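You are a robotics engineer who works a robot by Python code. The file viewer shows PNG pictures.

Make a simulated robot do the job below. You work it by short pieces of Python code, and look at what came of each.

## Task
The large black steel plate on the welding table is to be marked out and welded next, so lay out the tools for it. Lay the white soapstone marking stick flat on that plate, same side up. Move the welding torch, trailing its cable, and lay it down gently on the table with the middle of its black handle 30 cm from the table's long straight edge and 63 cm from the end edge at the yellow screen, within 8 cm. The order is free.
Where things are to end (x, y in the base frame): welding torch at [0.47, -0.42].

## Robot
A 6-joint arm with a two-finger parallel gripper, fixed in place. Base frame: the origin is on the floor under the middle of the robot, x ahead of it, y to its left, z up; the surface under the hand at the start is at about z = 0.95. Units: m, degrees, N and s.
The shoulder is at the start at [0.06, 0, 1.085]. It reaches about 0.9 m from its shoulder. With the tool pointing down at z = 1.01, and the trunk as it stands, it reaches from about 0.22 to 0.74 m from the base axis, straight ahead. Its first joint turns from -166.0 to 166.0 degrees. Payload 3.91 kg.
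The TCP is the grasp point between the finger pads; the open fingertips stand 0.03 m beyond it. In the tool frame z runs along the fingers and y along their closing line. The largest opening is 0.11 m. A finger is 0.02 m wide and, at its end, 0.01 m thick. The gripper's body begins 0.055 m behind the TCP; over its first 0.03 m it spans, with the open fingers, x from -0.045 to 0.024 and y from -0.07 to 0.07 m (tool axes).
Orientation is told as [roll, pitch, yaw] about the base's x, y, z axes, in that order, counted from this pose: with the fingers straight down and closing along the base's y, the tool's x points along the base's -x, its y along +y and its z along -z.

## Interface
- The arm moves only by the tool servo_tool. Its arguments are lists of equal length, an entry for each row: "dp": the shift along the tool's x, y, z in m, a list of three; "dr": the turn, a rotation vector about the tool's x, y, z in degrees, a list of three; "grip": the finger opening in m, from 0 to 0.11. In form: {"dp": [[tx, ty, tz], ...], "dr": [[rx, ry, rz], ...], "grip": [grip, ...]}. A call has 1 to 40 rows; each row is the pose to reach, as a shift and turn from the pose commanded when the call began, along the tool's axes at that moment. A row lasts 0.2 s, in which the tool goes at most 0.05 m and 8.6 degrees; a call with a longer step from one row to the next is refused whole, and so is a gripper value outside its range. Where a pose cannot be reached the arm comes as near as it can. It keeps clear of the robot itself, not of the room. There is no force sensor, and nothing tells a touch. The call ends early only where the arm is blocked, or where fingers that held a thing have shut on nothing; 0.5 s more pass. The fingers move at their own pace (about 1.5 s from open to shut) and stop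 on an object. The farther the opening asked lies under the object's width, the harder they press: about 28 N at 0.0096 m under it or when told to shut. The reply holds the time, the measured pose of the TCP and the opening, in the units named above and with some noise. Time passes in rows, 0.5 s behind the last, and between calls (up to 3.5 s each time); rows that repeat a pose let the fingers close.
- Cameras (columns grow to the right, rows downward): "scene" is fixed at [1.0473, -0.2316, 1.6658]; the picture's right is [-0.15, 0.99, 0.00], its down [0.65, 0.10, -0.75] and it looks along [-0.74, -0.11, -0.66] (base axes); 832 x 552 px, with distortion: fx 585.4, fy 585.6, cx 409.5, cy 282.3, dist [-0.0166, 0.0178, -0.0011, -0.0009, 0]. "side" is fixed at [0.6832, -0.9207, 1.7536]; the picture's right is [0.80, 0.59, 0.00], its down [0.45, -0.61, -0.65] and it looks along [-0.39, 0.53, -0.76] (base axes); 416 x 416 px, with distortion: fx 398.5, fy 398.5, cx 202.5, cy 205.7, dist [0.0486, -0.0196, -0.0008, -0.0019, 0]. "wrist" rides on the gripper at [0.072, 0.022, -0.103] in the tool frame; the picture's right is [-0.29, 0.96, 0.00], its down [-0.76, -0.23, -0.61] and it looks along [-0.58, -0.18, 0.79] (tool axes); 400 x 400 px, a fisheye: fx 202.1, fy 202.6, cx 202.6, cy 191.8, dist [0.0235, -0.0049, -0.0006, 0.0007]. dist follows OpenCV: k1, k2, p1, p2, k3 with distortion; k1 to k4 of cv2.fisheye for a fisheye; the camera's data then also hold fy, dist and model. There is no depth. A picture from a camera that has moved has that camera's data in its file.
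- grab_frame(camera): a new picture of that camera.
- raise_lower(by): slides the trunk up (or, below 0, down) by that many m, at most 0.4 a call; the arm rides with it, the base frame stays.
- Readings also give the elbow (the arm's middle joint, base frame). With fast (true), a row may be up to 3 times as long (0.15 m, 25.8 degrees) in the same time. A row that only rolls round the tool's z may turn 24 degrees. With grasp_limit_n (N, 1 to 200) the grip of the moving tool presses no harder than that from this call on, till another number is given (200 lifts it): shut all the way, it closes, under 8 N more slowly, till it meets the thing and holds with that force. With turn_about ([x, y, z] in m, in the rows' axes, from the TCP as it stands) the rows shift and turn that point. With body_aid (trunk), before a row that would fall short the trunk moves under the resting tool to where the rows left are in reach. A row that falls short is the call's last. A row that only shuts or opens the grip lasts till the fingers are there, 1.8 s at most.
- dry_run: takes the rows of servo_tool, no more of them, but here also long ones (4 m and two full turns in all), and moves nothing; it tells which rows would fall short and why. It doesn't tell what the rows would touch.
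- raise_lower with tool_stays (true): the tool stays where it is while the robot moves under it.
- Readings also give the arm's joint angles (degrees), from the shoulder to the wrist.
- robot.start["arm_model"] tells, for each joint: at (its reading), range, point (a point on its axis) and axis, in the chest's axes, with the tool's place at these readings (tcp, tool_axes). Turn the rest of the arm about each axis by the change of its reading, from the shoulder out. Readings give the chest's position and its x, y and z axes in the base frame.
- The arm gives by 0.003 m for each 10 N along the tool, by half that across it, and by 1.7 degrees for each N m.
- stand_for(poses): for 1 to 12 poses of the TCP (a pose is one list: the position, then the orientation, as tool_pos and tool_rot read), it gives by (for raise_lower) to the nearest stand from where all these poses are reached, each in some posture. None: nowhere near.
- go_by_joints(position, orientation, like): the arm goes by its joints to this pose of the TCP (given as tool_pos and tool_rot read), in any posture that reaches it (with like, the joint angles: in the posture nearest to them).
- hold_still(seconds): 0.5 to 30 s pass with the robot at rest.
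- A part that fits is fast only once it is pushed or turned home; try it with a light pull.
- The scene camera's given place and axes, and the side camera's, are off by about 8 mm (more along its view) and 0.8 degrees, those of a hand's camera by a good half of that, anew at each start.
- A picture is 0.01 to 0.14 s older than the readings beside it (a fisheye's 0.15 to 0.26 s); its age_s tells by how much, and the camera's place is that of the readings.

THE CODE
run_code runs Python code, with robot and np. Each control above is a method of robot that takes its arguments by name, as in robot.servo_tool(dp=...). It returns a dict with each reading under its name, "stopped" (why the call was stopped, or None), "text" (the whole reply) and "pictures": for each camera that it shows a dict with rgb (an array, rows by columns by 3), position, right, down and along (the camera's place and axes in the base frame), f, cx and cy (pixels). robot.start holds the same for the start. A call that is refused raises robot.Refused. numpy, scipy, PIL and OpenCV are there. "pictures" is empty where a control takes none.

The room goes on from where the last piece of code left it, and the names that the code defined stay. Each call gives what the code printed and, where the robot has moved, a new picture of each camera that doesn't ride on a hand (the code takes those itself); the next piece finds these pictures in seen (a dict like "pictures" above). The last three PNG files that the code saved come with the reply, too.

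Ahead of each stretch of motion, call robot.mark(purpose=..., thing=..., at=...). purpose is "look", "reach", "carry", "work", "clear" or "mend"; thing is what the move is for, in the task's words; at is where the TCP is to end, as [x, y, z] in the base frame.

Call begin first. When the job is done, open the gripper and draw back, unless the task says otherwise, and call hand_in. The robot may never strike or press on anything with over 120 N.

Request:
begin()

```text
The code runs in /workdir/runs/start0.
time: 0.0
tool_pos: [0.18, -0.3547, 1.2042]
tool_rot: [-0.1, -0.1, 0.0]
opening: 0.1099
joint angles: [71.5, 10.9, 0.0, 80.7, 0.0, 88.4, -71.5]
elbow: [0.0736, -0.0358, 1.4478]
trunk travel left (down, up): [-0.525, 0.065]
chest position: [-0.0005, -0.0003, 1.0863]
chest axes: [[1.0, 0.0, 0.0001], [0.0, 1.0, 0.0002], [-0.0001, -0.0002, 1.0]]
at 0 s; pictures: scene, side
```

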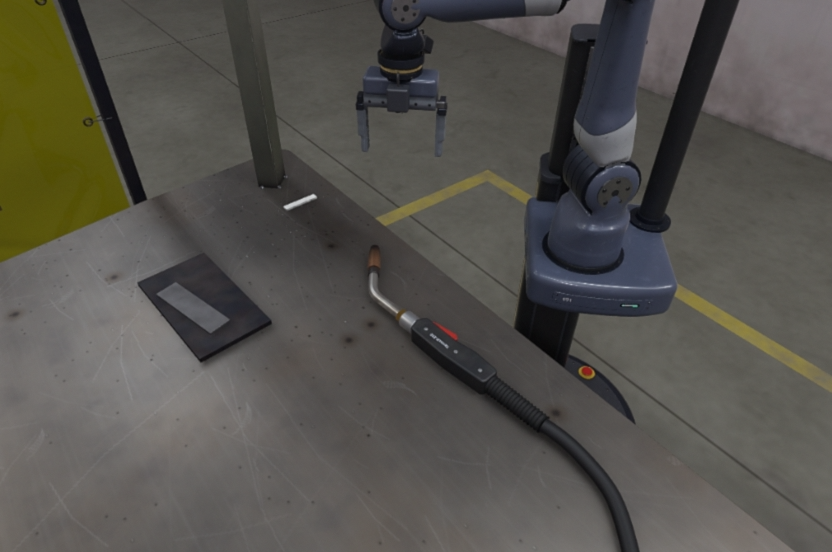

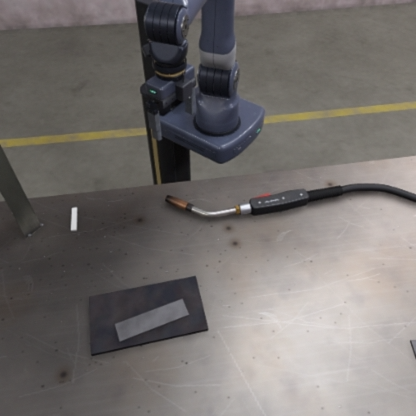

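```python
import cv2, json
from PIL import Image
s=robot.start
for k,v in s.items():
    if k!='pictures': print(k,v)
for c,p in s['pictures'].items():
    print(c,{k:v for k,v in p.items() if k!='rgb'})
w=robot.grab_frame(camera='wrist')
print({k:v for k,v in w['pictures']['wrist'].items() if k!='rgb'})
W0=w['pictures']['wrist']
S0=s['pictures']['scene'];D0=s['pictures']['side']
Image.fromarray(S0['rgb']).resize((1664,1104),Image.LANCZOS).save('a.png')
Image.fromarray(D0['rgb']).resize((1248,1248),Image.LANCZOS).save('b.png')
Image.fromarray(W0['rgb']).resize((1200,1200),Image.LANCZOS).save('c.png')
```

```text
stopped None
text time: 0.0
tool_pos: [0.18, -0.3547, 1.2042]
tool_rot: [-0.1, -0.1, 0.0]
opening: 0.1099
joint angles: [71.5, 10.9, 0.0, 80.7, 0.0, 88.4, -71.5]
elbow: [0.0736, -0.0358, 1.4478]
trunk travel left (down, up): [-0.525, 0.065]
chest position: [-0.0005, -0.0003, 1.0863]
chest axes: [[1.0, 0.0, 0.0001], [0.0, 1.0, 0.0002], [-0.0001, -0.0002, 1.0]]
time 0.0
tool_pos [0.18, -0.3547, 1.2042]
tool_rot [-0.1, -0.1, 0.0]
opening 0.1099
joint angles [71.5, 10.9, 0.0, 80.7, 0.0, 88.4, -71.5]
elbow [0.0736, -0.0358, 1.4478]
trunk travel left (down, up) [-0.525, 0.065]
chest position [-0.0005, -0.0003, 1.0863]
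chest axes [[1.0, 0.0, 0.0001], [0.0, 1.0, 0.0002], [-0.0001, -0.0002, 1.0]]
arm_model {'at': [71.53, 10.89, 0.0, 80.71, 0.0, 88.41, -71.53], 'range': [[-164.0, 164.0], [-84.0, 118.0], [0.0, 0.0], [2.0, 152.0], [-164.0, 164.0], [-115.0, 115.0], [-172.0, 172.0]], 'point': [[0.0601, 0.0002, -0.1655], [0.0601, 0.0002, 0.0002], [0.0666, -0.0193, 0.1074], [0.0726, -0.037, 0.3633], [0.1064, -0.1381, 0.3303], [0.1787, -0.3548, 0.324], [0.1787, -0.3548, 0.254]], 'axis': [[-0.0001, -0.0002, -1.0], [0.9485, 0.3168, -0.0001], [0.0, 0.0, 0.0], [0.9485, 0.3168, -0.0001], [0.3167, -0.9481, -0.0277], [0.9485, 0.3168, -0.0002], [-0.0002, -0.0002, -1.0]], 'slides': [False, False, False, False, False, False, False], 'tcp': [0.1787, -0.3548, 0.119], 'tool_axes': [[-1.0, 0.0, 0.0002], [0.0, 1.0, -0.0002], [-0.0002, -0.0002, -1.0]]}
scene {'position': array([ 1.0473, -0.2316,  1.6658]), 'right': array([-0.1472,  0.9891,  0.    ]), 'down': array([ 0.6547,  0.0974, -0.7496]), 'along': array([-0.7414, -0.1103, -0.6619]), 'f': 585.4, 'cx': 409.5, 'cy': 282.3, 'fy': 585.6, 'dist': array([-0.0166,  0.0178, -0.0011, -0.0009,  0.    ]), 'model': 'radial', 'age_s': 0.041}
wrist {'position': array([ 0.106 , -0.3335,  1.3063]), 'right': array([2.906e-01, 9.569e-01, 9.000e-04]), 'down': array([ 0.7601, -0.2315,  0.6072]), 'along': array([ 0.5812, -0.1758, -0.7946]), 'f': 202.1, 'cx': 202.6, 'cy': 191.8, 'fy': 202.6, 'dist': array([ 0.0235, -0.0049, -0.0006,  0.0007]), 'model': 'fisheye', 'age_s': 0.244}
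side {'position': array([ 0.6832, -0.9207,  1.7536]), 'right': array([0.8045, 0.594 , 0.    ]), 'down': array([ 0.4499, -0.6094, -0.6529]), 'along': array([-0.3878,  0.5252, -0.7575]), 'f': 398.5, 'cx': 202.5, 'cy': 205.7, 'fy': 398.5, 'dist': array([ 0.0486, -0.0196, -0.0008, -0.0019,  0.    ]), 'model': 'radial', 'age_s': 0.044}
{'position': array([ 0.106 , -0.3335,  1.3063]), 'right': array([2.906e-01, 9.569e-01, 9.000e-04]), 'down': array([ 0.7601, -0.2315,  0.6072]), 'along': array([ 0.5812, -0.1758, -0.7946]), 'f': 202.1, 'cx': 202.6, 'cy': 191.8, 'fy': 202.6, 'dist': array([ 0.0235, -0.0049, -0.0006,  0.0007]), 'model': 'fisheye', 'age_s': 0.244}
at 0 s; pictures: a.png, b.png, c.png
```

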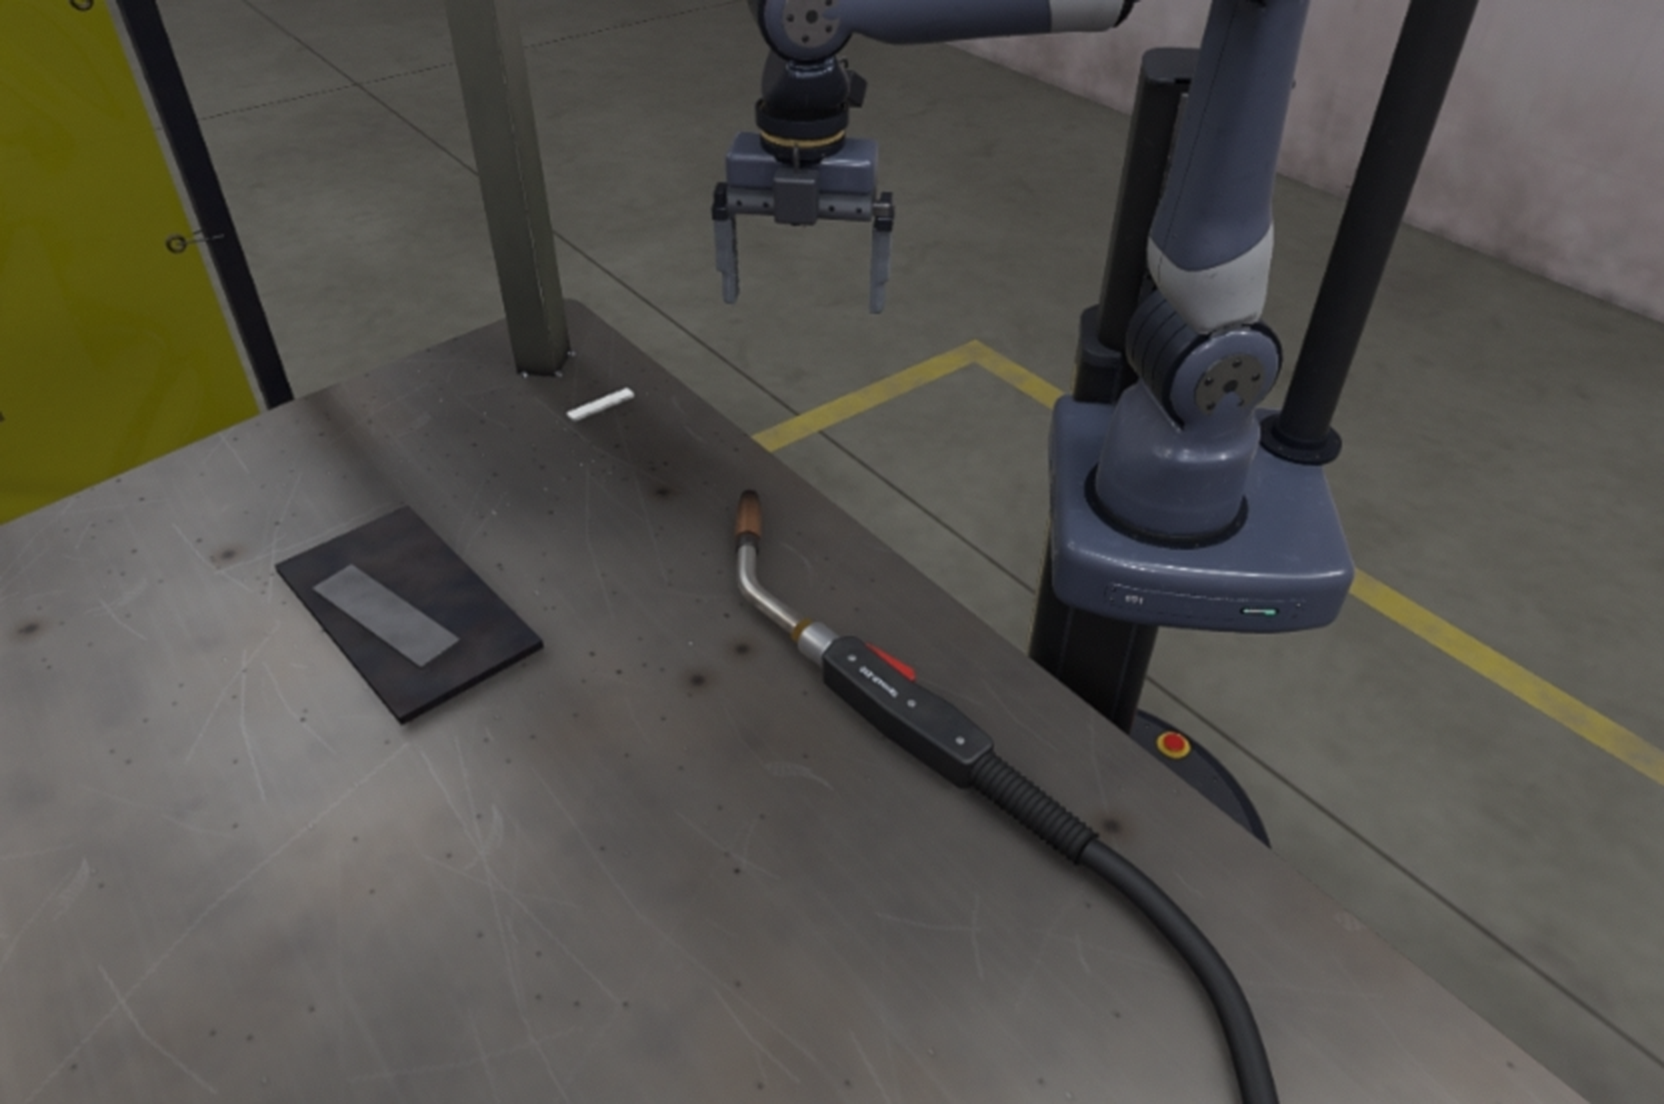

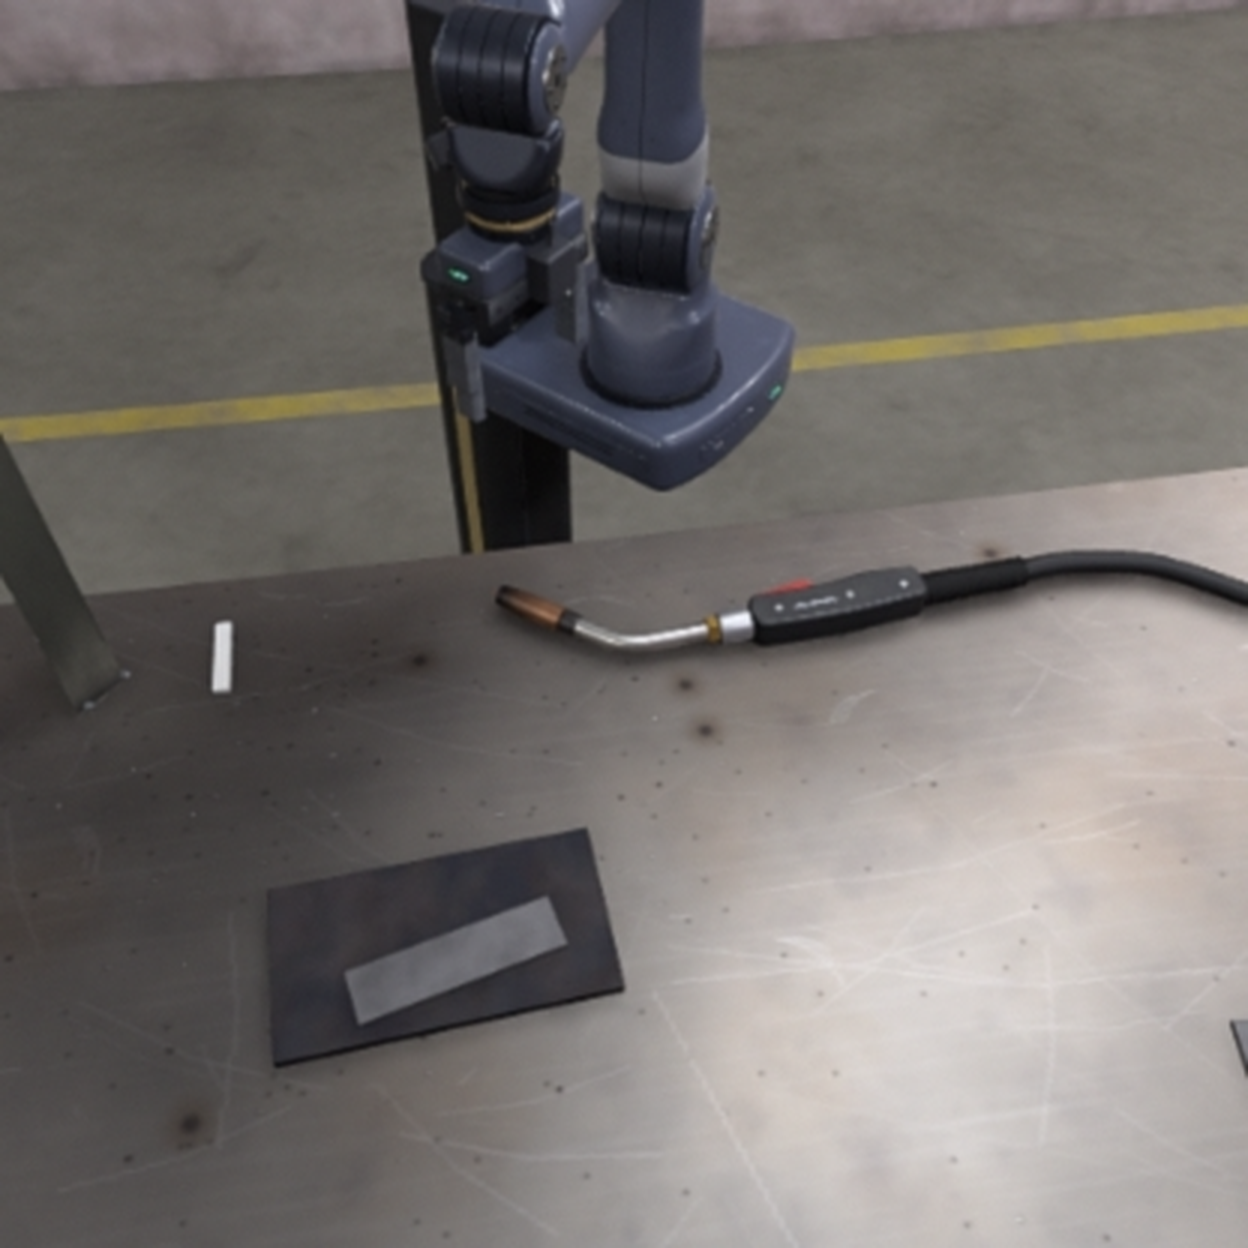

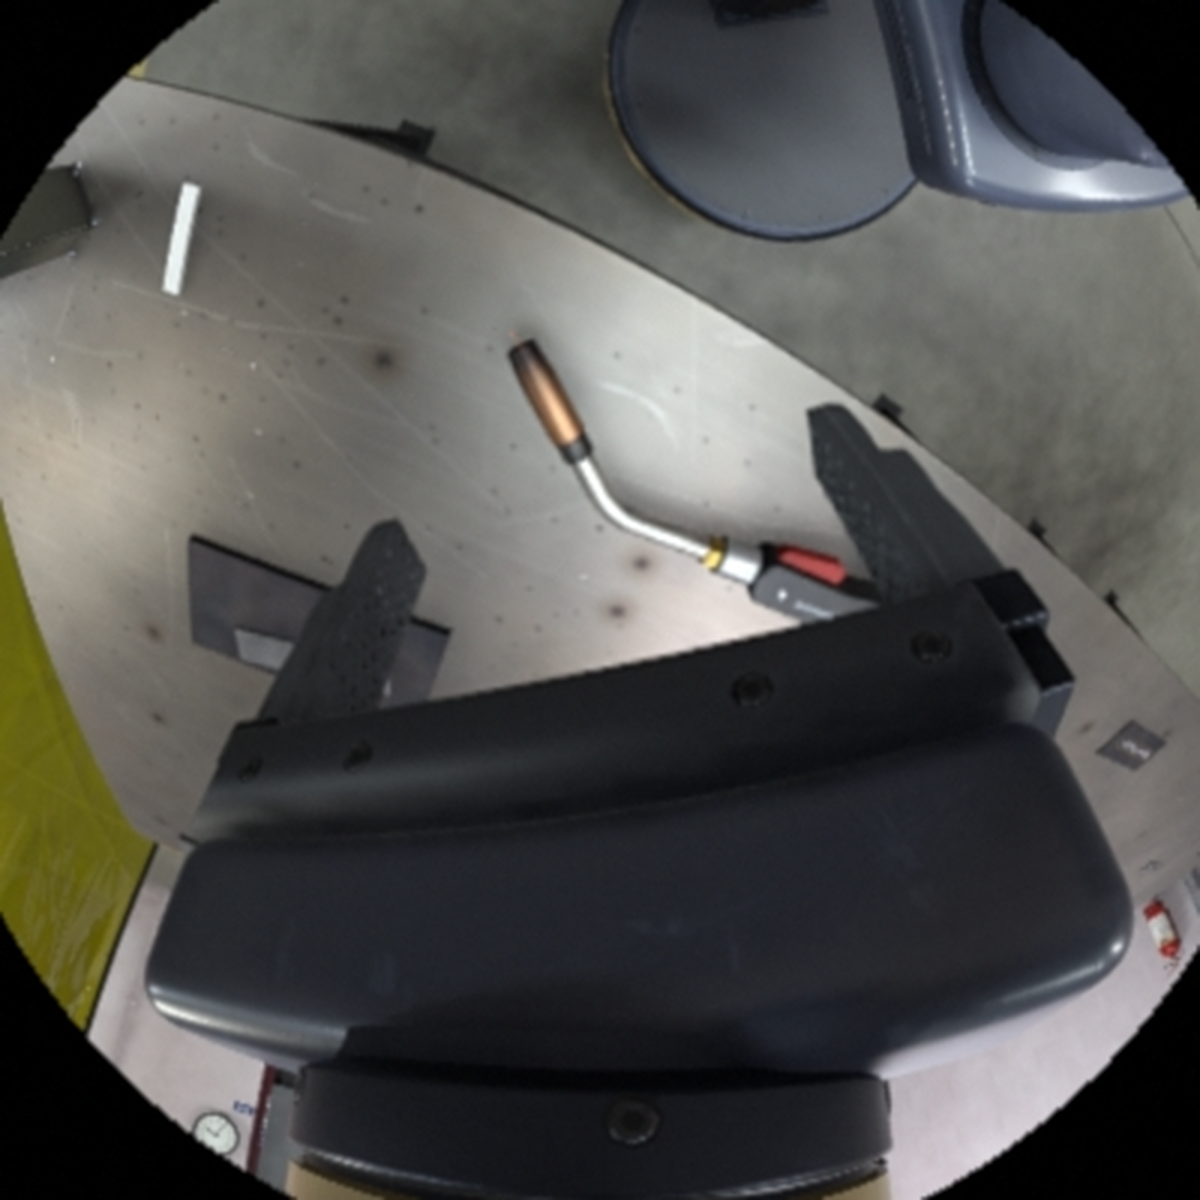

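```python
from scipy.spatial.transform import Rotation as Rot
from scipy.optimize import least_squares
def K(c): return np.array([[c['f'],0,c['cx']],[0,c['fy'],c['cy']],[0,0,1.]])
def RC(c):
    R=np.array([c['right'],c['down'],c['along']],float)
    u,_,vt=np.linalg.svd(R); return u@vt
def ray(c,uv):
    p=np.array(uv,float).reshape(-1,1,2)
    if c['model']=='fisheye': n=cv2.fisheye.undistortPoints(p,K(c),np.array(c['dist'],float))
    else: n=cv2.undistortPoints(p,K(c),np.array(c['dist'],float))
    n=n.reshape(-1,2); d=np.c_[n,np.ones(len(n))]@RC(c)
    return d/np.linalg.norm(d,axis=1,keepdims=True)
def proj(c,P):
    P=np.array(P,float).reshape(-1,3); q=(P-c['position'])@RC(c).T
    k=c['dist']
    if c['model']=='fisheye':
        r=np.hypot(q[:,0],q[:,1]); th=np.arctan2(r,q[:,2]); td=th*(1+k[0]*th**2+k[1]*th**4+k[2]*th**6+k[3]*th**8)
        x=q[:,0]/np.maximum(r,1e-9)*td;y=q[:,1]/np.maximum(r,1e-9)*td
    else:
        a=q[:,0]/q[:,2];b=q[:,1]/q[:,2];r2=a*a+b*b;f=1+k[0]*r2+k[1]*r2*r2
        x=a*f+2*k[2]*a*b+k[3]*(r2+2*a*a);y=b*f+k[2]*(r2+2*b*b)+2*k[3]*a*b
    return np.c_[x*c['f']+c['cx'],y*c['fy']+c['cy']]
def onz(c,uv,z):
    d=ray(c,uv);t=(z-c['position'][2])/d[:,2];return c['position']+d*t[:,None]
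def tri(*obs):
    A=np.zeros((3,3));b=np.zeros(3)
    for c,uv in obs:
        d=ray(c,uv)[0];M=np.eye(3)-np.outer(d,d);A+=M;b+=M@c['position']
    P=np.linalg.solve(A,b);return P,[np.round(proj(c,P)[0]-uv,1) for c,uv in obs]
def ortho(c,z,x0,x1,y0,y1,res=0.001,grid=0.05):
    # rows: x increasing downward; columns: y increasing to right
    xs=np.arange(x0,x1,res);ys=np.arange(y0,y1,res)
    X,Y=np.meshgrid(xs,ys,indexing='ij')
    uv=proj(c,np.c_[X.ravel(),Y.ravel(),np.full(X.size,z)]).reshape(*X.shape,2).astype(np.float32)
    im=cv2.remap(np.ascontiguousarray(c['rgb']),uv[...,0],uv[...,1],cv2.INTER_CUBIC)
    if grid:
        o=im.copy()
        for x in np.arange(np.ceil(x0/grid)*grid,x1,grid):
            r=int(round((x-x0)/res));cv2.line(o,(0,r),(im.shape[1],r),(0,255,255),1)
        for y in np.arange(np.ceil(y0/grid)*grid,y1,grid):
            r=int(round((y-y0)/res));cv2.line(o,(r,0),(r,im.shape[0]),(0,255,255),1)
        im=cv2.addWeighted(im,.8,o,.2,0)
        for x in np.arange(np.ceil(x0/grid)*grid,x1,grid):
            r=int(round((x-x0)/res));cv2.putText(im,'%.2f'%x,(0,r),0,.4,(255,255,0),1)
        for y in np.arange(np.ceil(y0/grid)*grid,y1,grid):
            r=int(round((y-y0)/res));cv2.putText(im,'%.2f'%y,(r,12),0,.4,(255,255,0),1)
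    return im
def crop(c,u0,v0,u1,v1,s=8,gain=1):
    im=np.clip(c['rgb'][v0:v1,u0:u1].astype(float)*gain,0,255).astype(np.uint8)
    return cv2.resize(im,None,fx=s,fy=s,interpolation=cv2.INTER_CUBIC)
def save(im,n): Image.fromarray(im).save(n)
np.set_printoptions(precision=4,suppress=True)
sc=lambda u,v:((u+.5)/2-.5,(v+.5)/2-.5)
s3=lambda u,v:((u+.5)/3-.5,(v+.5)/3-.5)
pts={'spot1':(sc(662,491),s3(419,660),s3(383,359)),
'spot2':(sc(742,649),s3(685,684),s3(641,563)),
'spot3':(sc(698,680),s3(705,731),s3(617,610)),
'stickA':(sc(631,393),s3(224,622),s3(191,184)),
'stickB':(sc(571,415),s3(221,690),s3(171,293)),
'plate1':(sc(407,507),s3(268,891),s3(190,538)),
'plate2':(sc(543,642),s3(586,828),s3(450,632)),
'nozzle':(sc(750,494),s3(500,593),s3(521,347)),
'screw':(sc(852,658),s3(779,607),s3(782,595)),
}
for k,(a,b,c) in pts.items():
    print(k,tri((S0,a),(D0,b),(W0,c)),onz(S0,a,.95),onz(D0,b,.95),onz(W0,c,.95))
save(ortho(S0,.95,-.2,1.1,-1.1,.5,.0013,.1),'a.png')
save(ortho(D0,.95,-.2,1.1,-1.1,.5,.0013,.1),'b.png')
save(ortho(W0,.95,-.2,1.3,-1.1,1.1,.0018,.1),'c.png')
```

```text
spot1 (array([ 0.168 , -0.5057,  0.954 ]), [array([6.8, 2.1]), array([-2.4,  0.6]), array([-3.4,  4.4])]) [[ 0.1585 -0.5223  0.95  ]] [[ 0.169  -0.4985  0.95  ]] [[ 0.1634 -0.4973  0.95  ]]
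spot2 (array([ 0.3659, -0.3909,  0.9523]), [array([5. , 1.1]), array([-2. ,  0.8]), array([-1.5,  2.6])]) [[ 0.3624 -0.4005  0.95  ]] [[ 0.3677 -0.3843  0.95  ]] [[ 0.3617 -0.3863  0.95  ]]
spot3 (array([ 0.4056, -0.4205,  0.9507]), [array([5. , 1.4]), array([-2.1,  0.9]), array([-1.2,  2.5])]) [[ 0.4031 -0.4296  0.95  ]] [[ 0.4081 -0.4149  0.95  ]] [[ 0.3997 -0.4157  0.95  ]]
stickA (array([ 0.0072, -0.5778,  0.958 ]), [array([7.5, 1.6]), array([-2.5,  1.1]), array([-4. ,  5.1])]) [[-0.0085 -0.5998  0.95  ]] [[ 0.0026 -0.568   0.95  ]] [[ 0.0011 -0.5704  0.95  ]]
stickB (array([ 0.061 , -0.6294,  0.9576]), [array([7.4, 2.7]), array([-2.6,  1. ]), array([-3.8,  4.7])]) [[ 0.0428 -0.6525  0.95  ]] [[ 0.0578 -0.6206  0.95  ]] [[ 0.0565 -0.6213  0.95  ]]
plate1 (array([ 0.2326, -0.7377,  0.9579]), [array([8.9, 2. ]), array([-3.2,  3.3]), array([-1.9,  4. ])]) [[ 0.2202 -0.7631  0.95  ]] [[ 0.2278 -0.7263  0.95  ]] [[ 0.2277 -0.7318  0.95  ]]
plate2 (array([ 0.3863, -0.5562,  0.9566]), [array([6.7, 1. ]), array([-2.3,  2.2]), array([-1.2,  3. ])]) [[ 0.3794 -0.5714  0.95  ]] [[ 0.3846 -0.5454  0.95  ]] [[ 0.3834 -0.5528  0.95  ]]
nozzle (array([ 0.1857, -0.4158,  0.9744]), [array([5.7, 2.1]), array([-2. , -0.3]), array([-3.9,  4. ])]) [[ 0.1503 -0.4347  0.95  ]] [[ 0.1752 -0.3976  0.95  ]] [[ 0.1866 -0.4125  0.95  ]]
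screw (array([ 0.3964, -0.296 ,  0.9863]), [array([3.7, 1.4]), array([-2. ,  0.3]), array([-1. ,  2.2])]) [[ 0.3591 -0.3061  0.95  ]] [[ 0.3867 -0.2624  0.95  ]] [[ 0.4233 -0.2887  0.95  ]]
at 0 s; pictures: a.png, b.png, c.png
```

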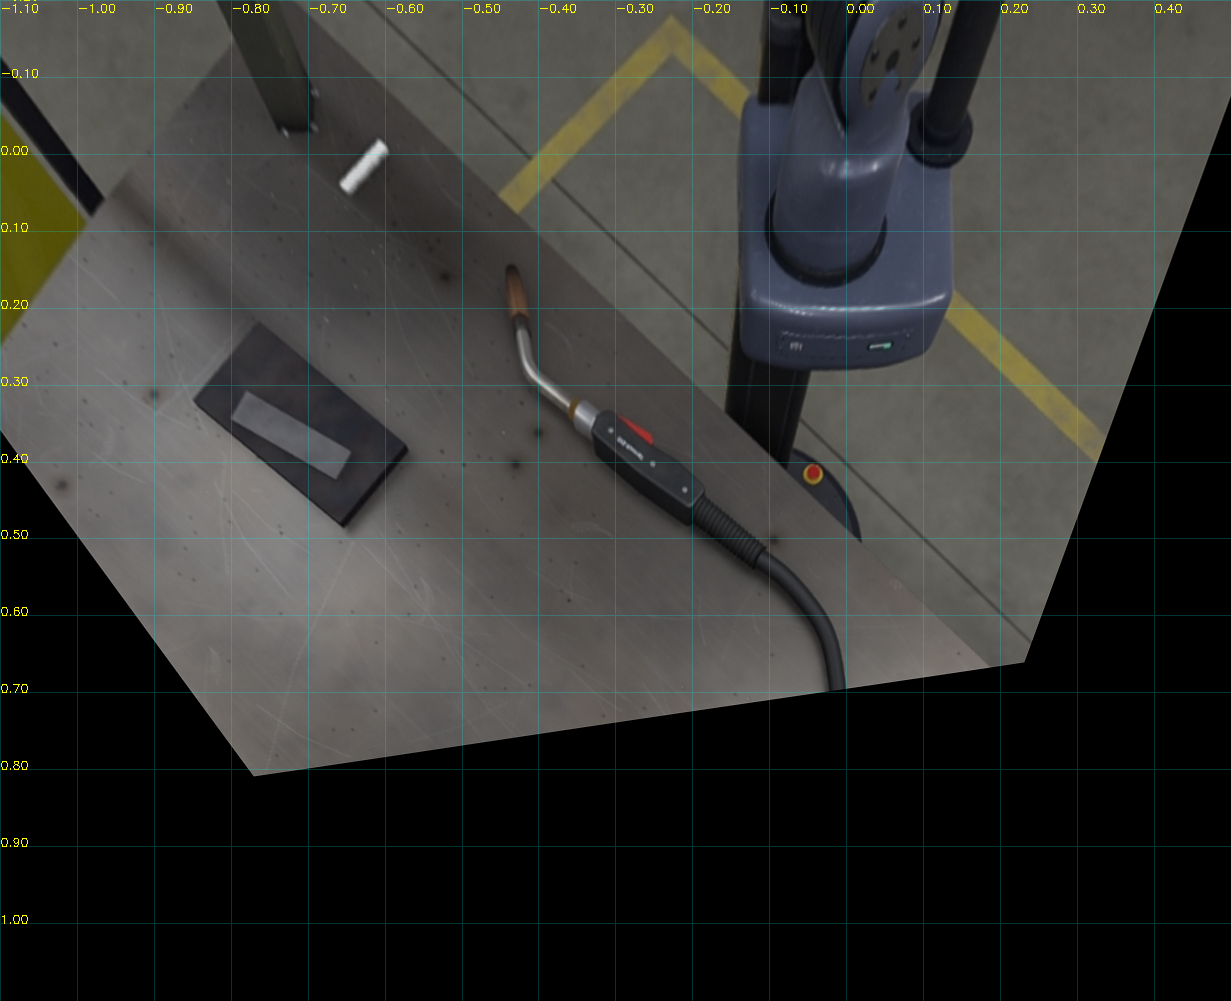

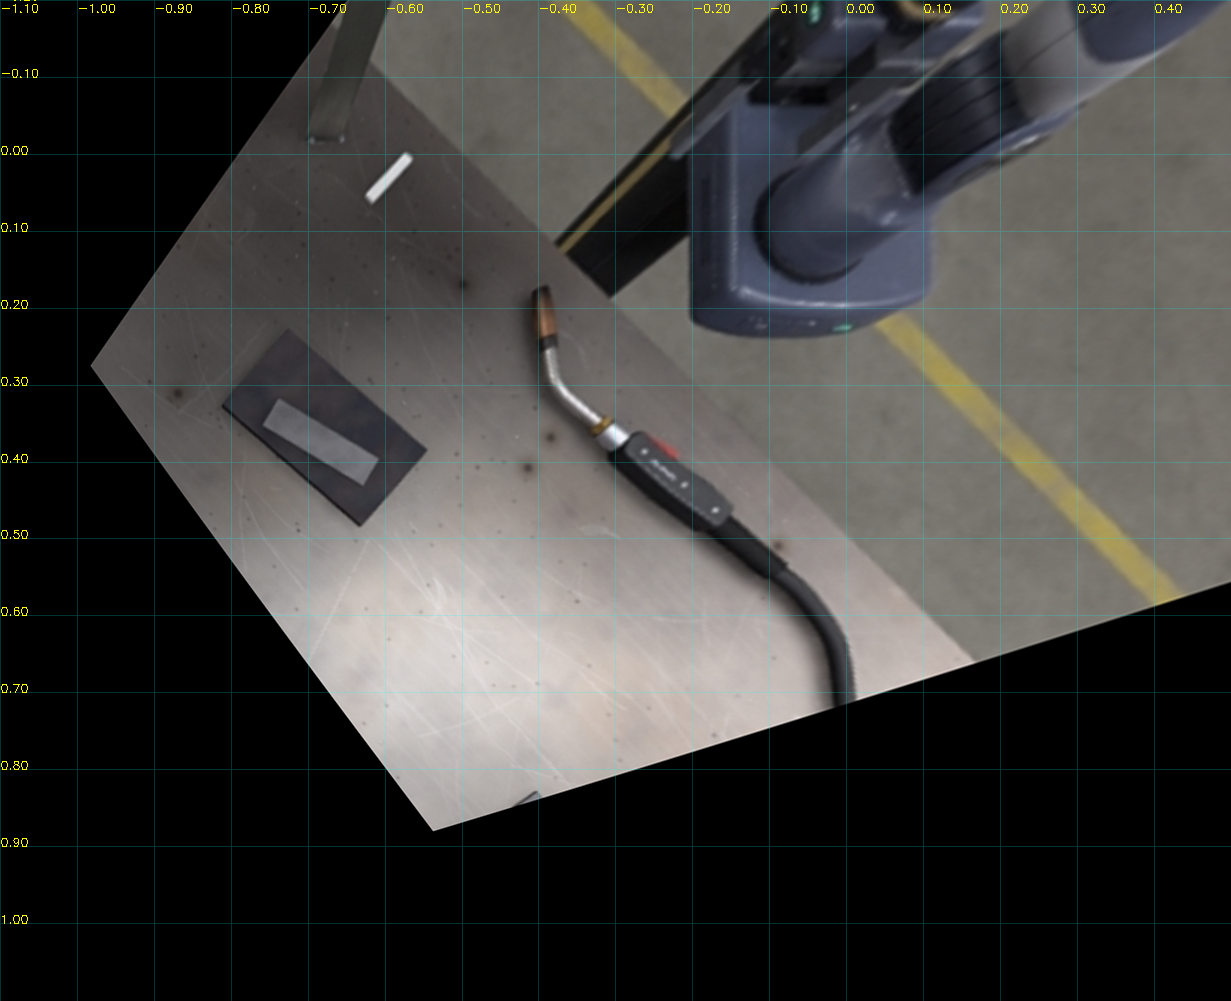

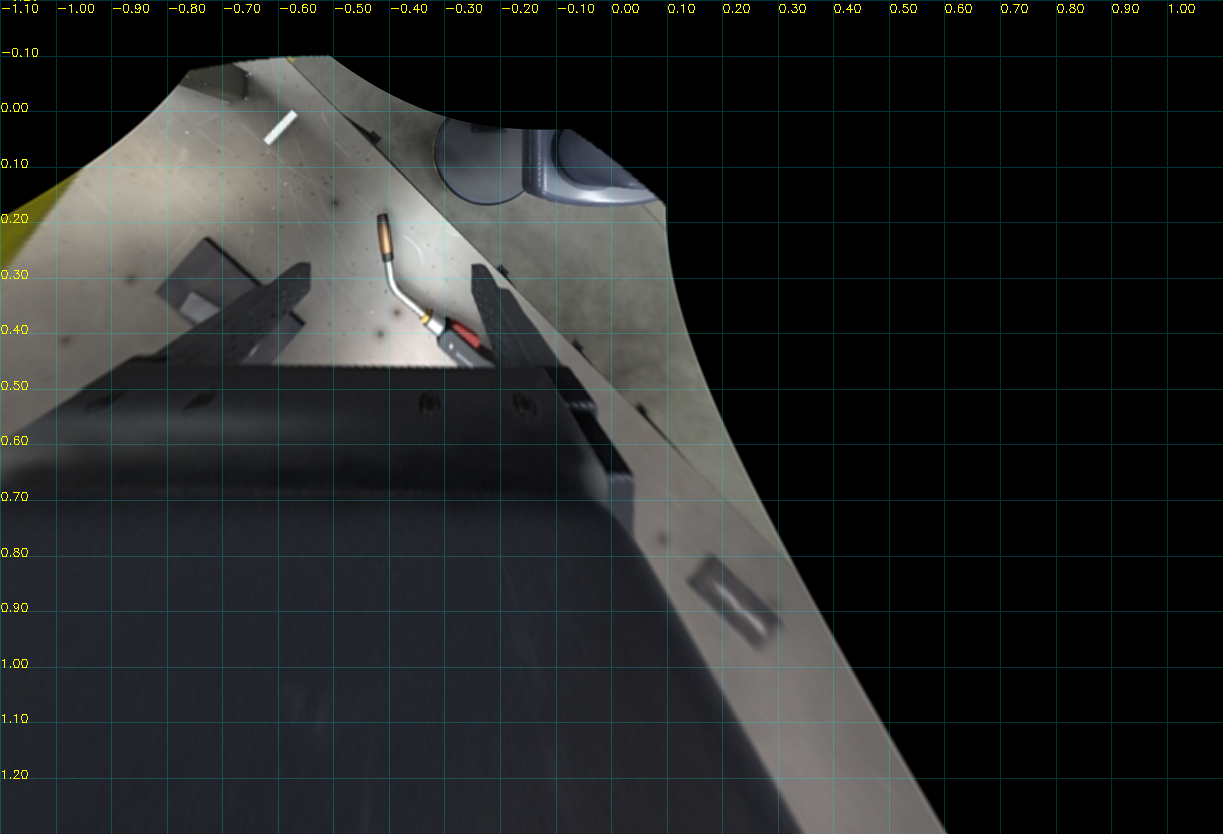

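```python
def avg(cam,n=6):
    fr=[robot.grab_frame(camera=cam)['pictures'][cam] for _ in range(n)]
    c=dict(fr[0]);c['rgb']=np.mean([f['rgb'] for f in fr],0).round().astype(np.uint8)
    for k in('position','right','down','along'): c[k]=np.mean([f[k] for f in fr],0)
    return c
S0=avg('scene');D0=avg('side');W0=avg('wrist')
print(W0['position'],robot.grab_frame(camera='wrist')['text'])
save(crop(S0,210,0,470,230,5,1.6),'a.png')
save(crop(S0,125,240,285,370,8,1.6),'b.png')
save(crop(D0,0,130,230,380,5,1.4),'c.png')
```

```text
[ 0.106  -0.3335  1.3063] taken
at 0 s; pictures: a.png, b.png, c.png
```

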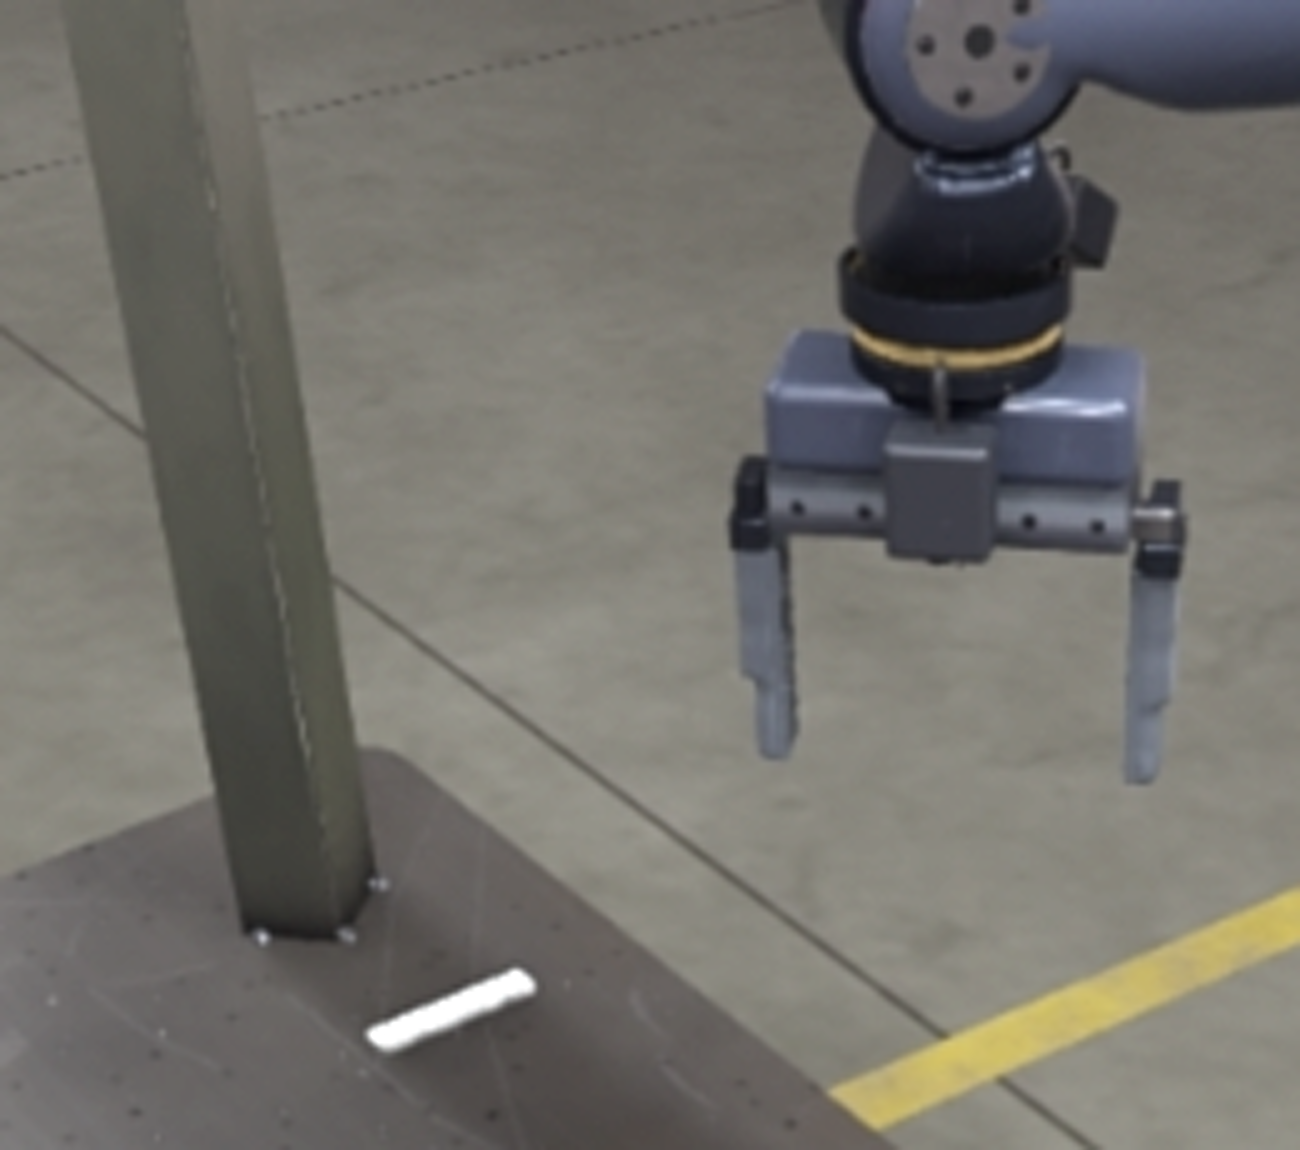

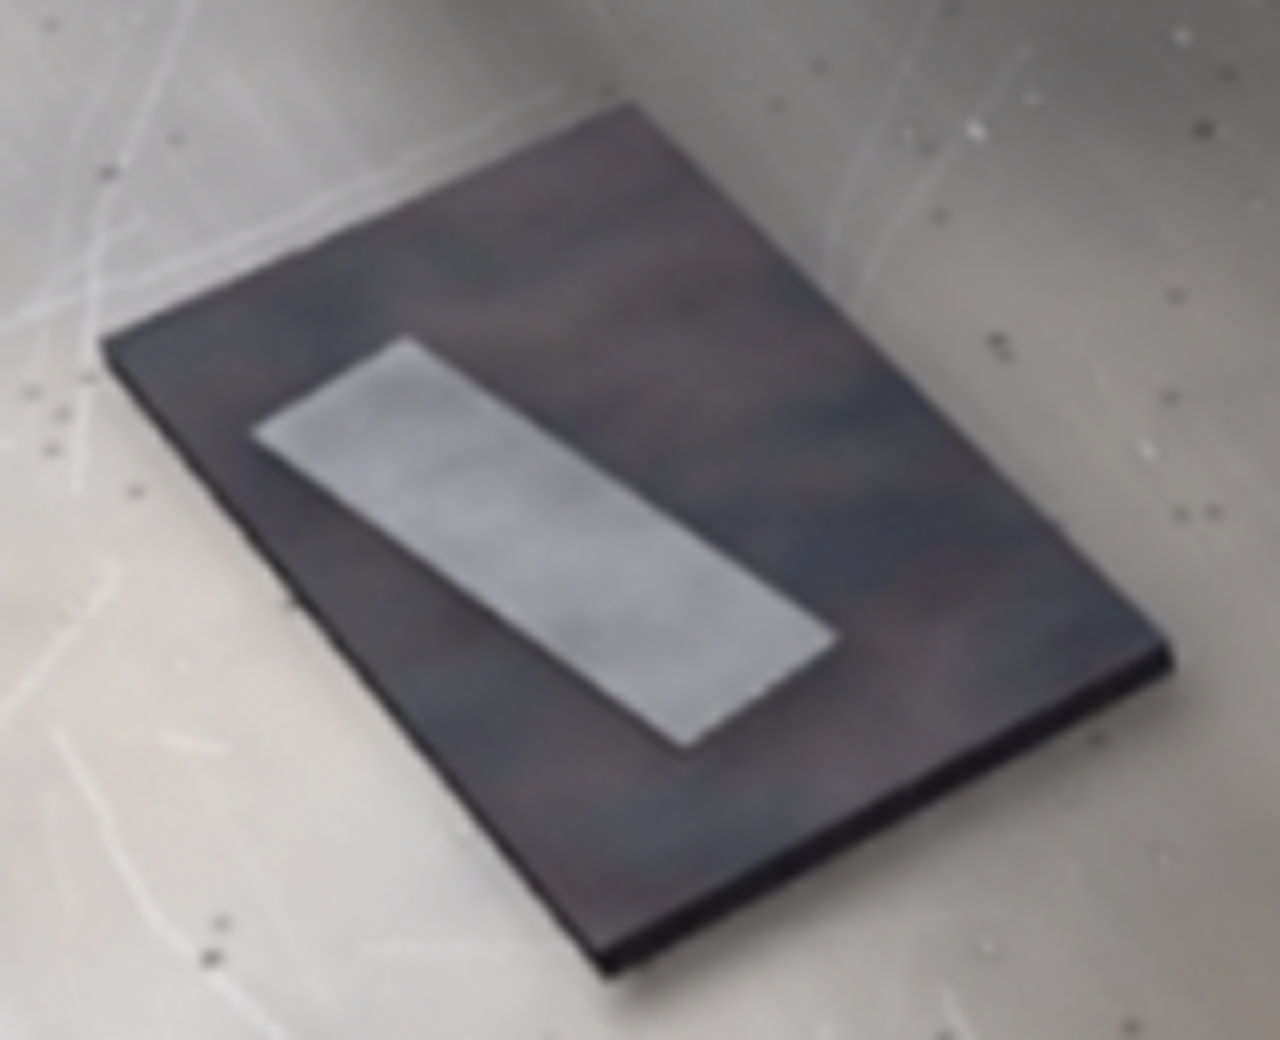

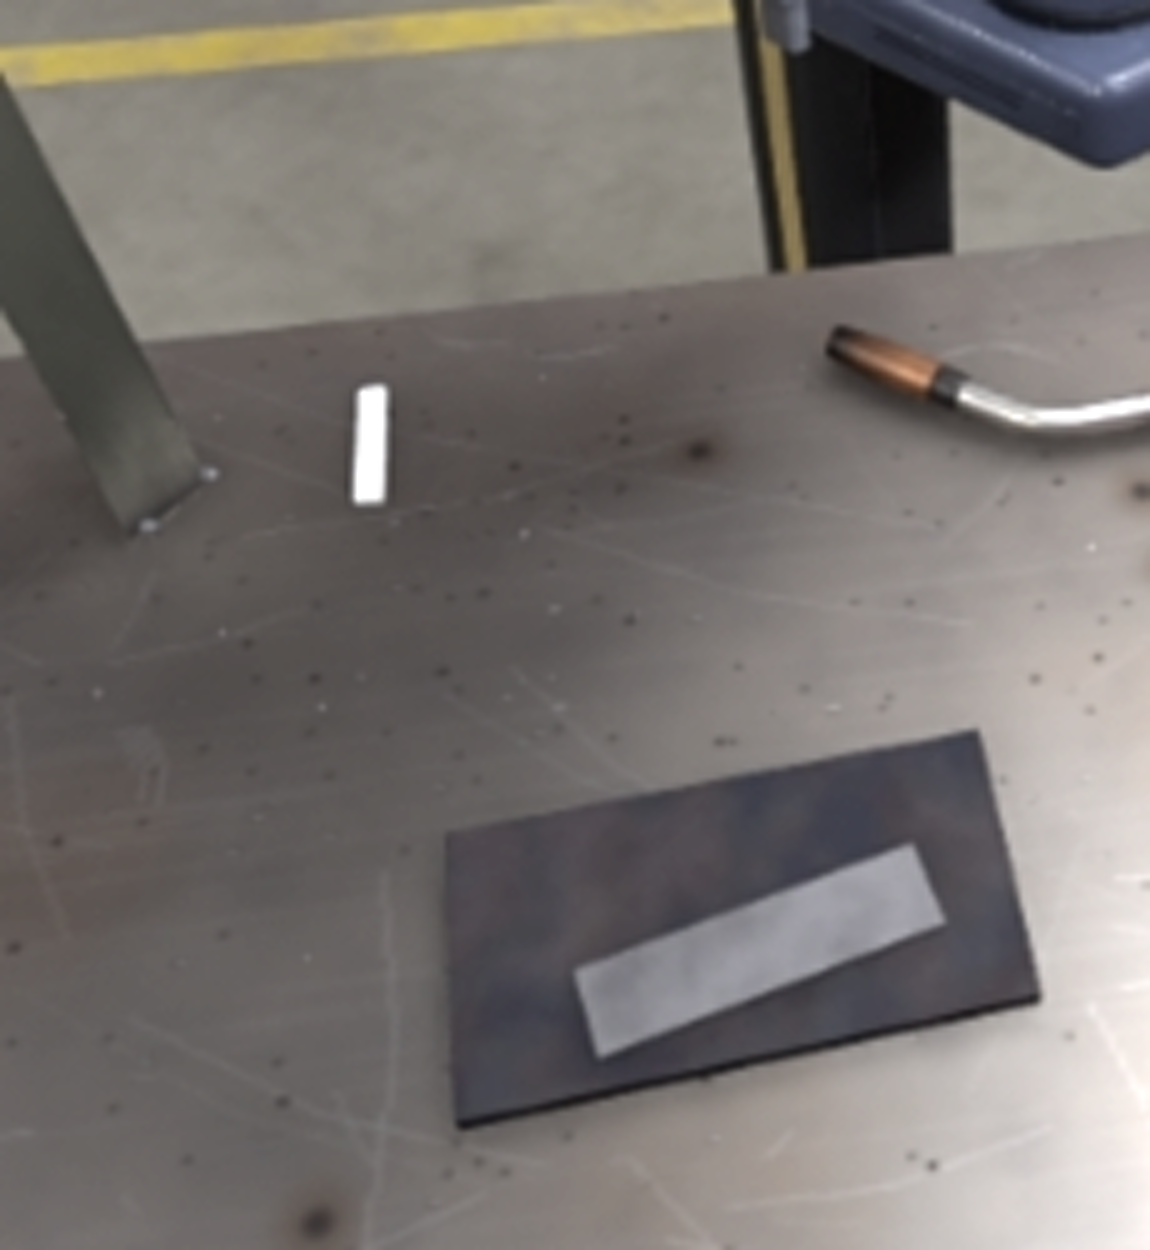

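```python
save(crop(S0,350,230,600,460,5,1.6),'a.png')
save(crop(W0,0,20,200,240,6,1.2),'b.png')
save(crop(W0,150,80,370,250,6,1.2),'c.png')
```

```text
at 0 s; pictures: a.png, b.png, c.png
```

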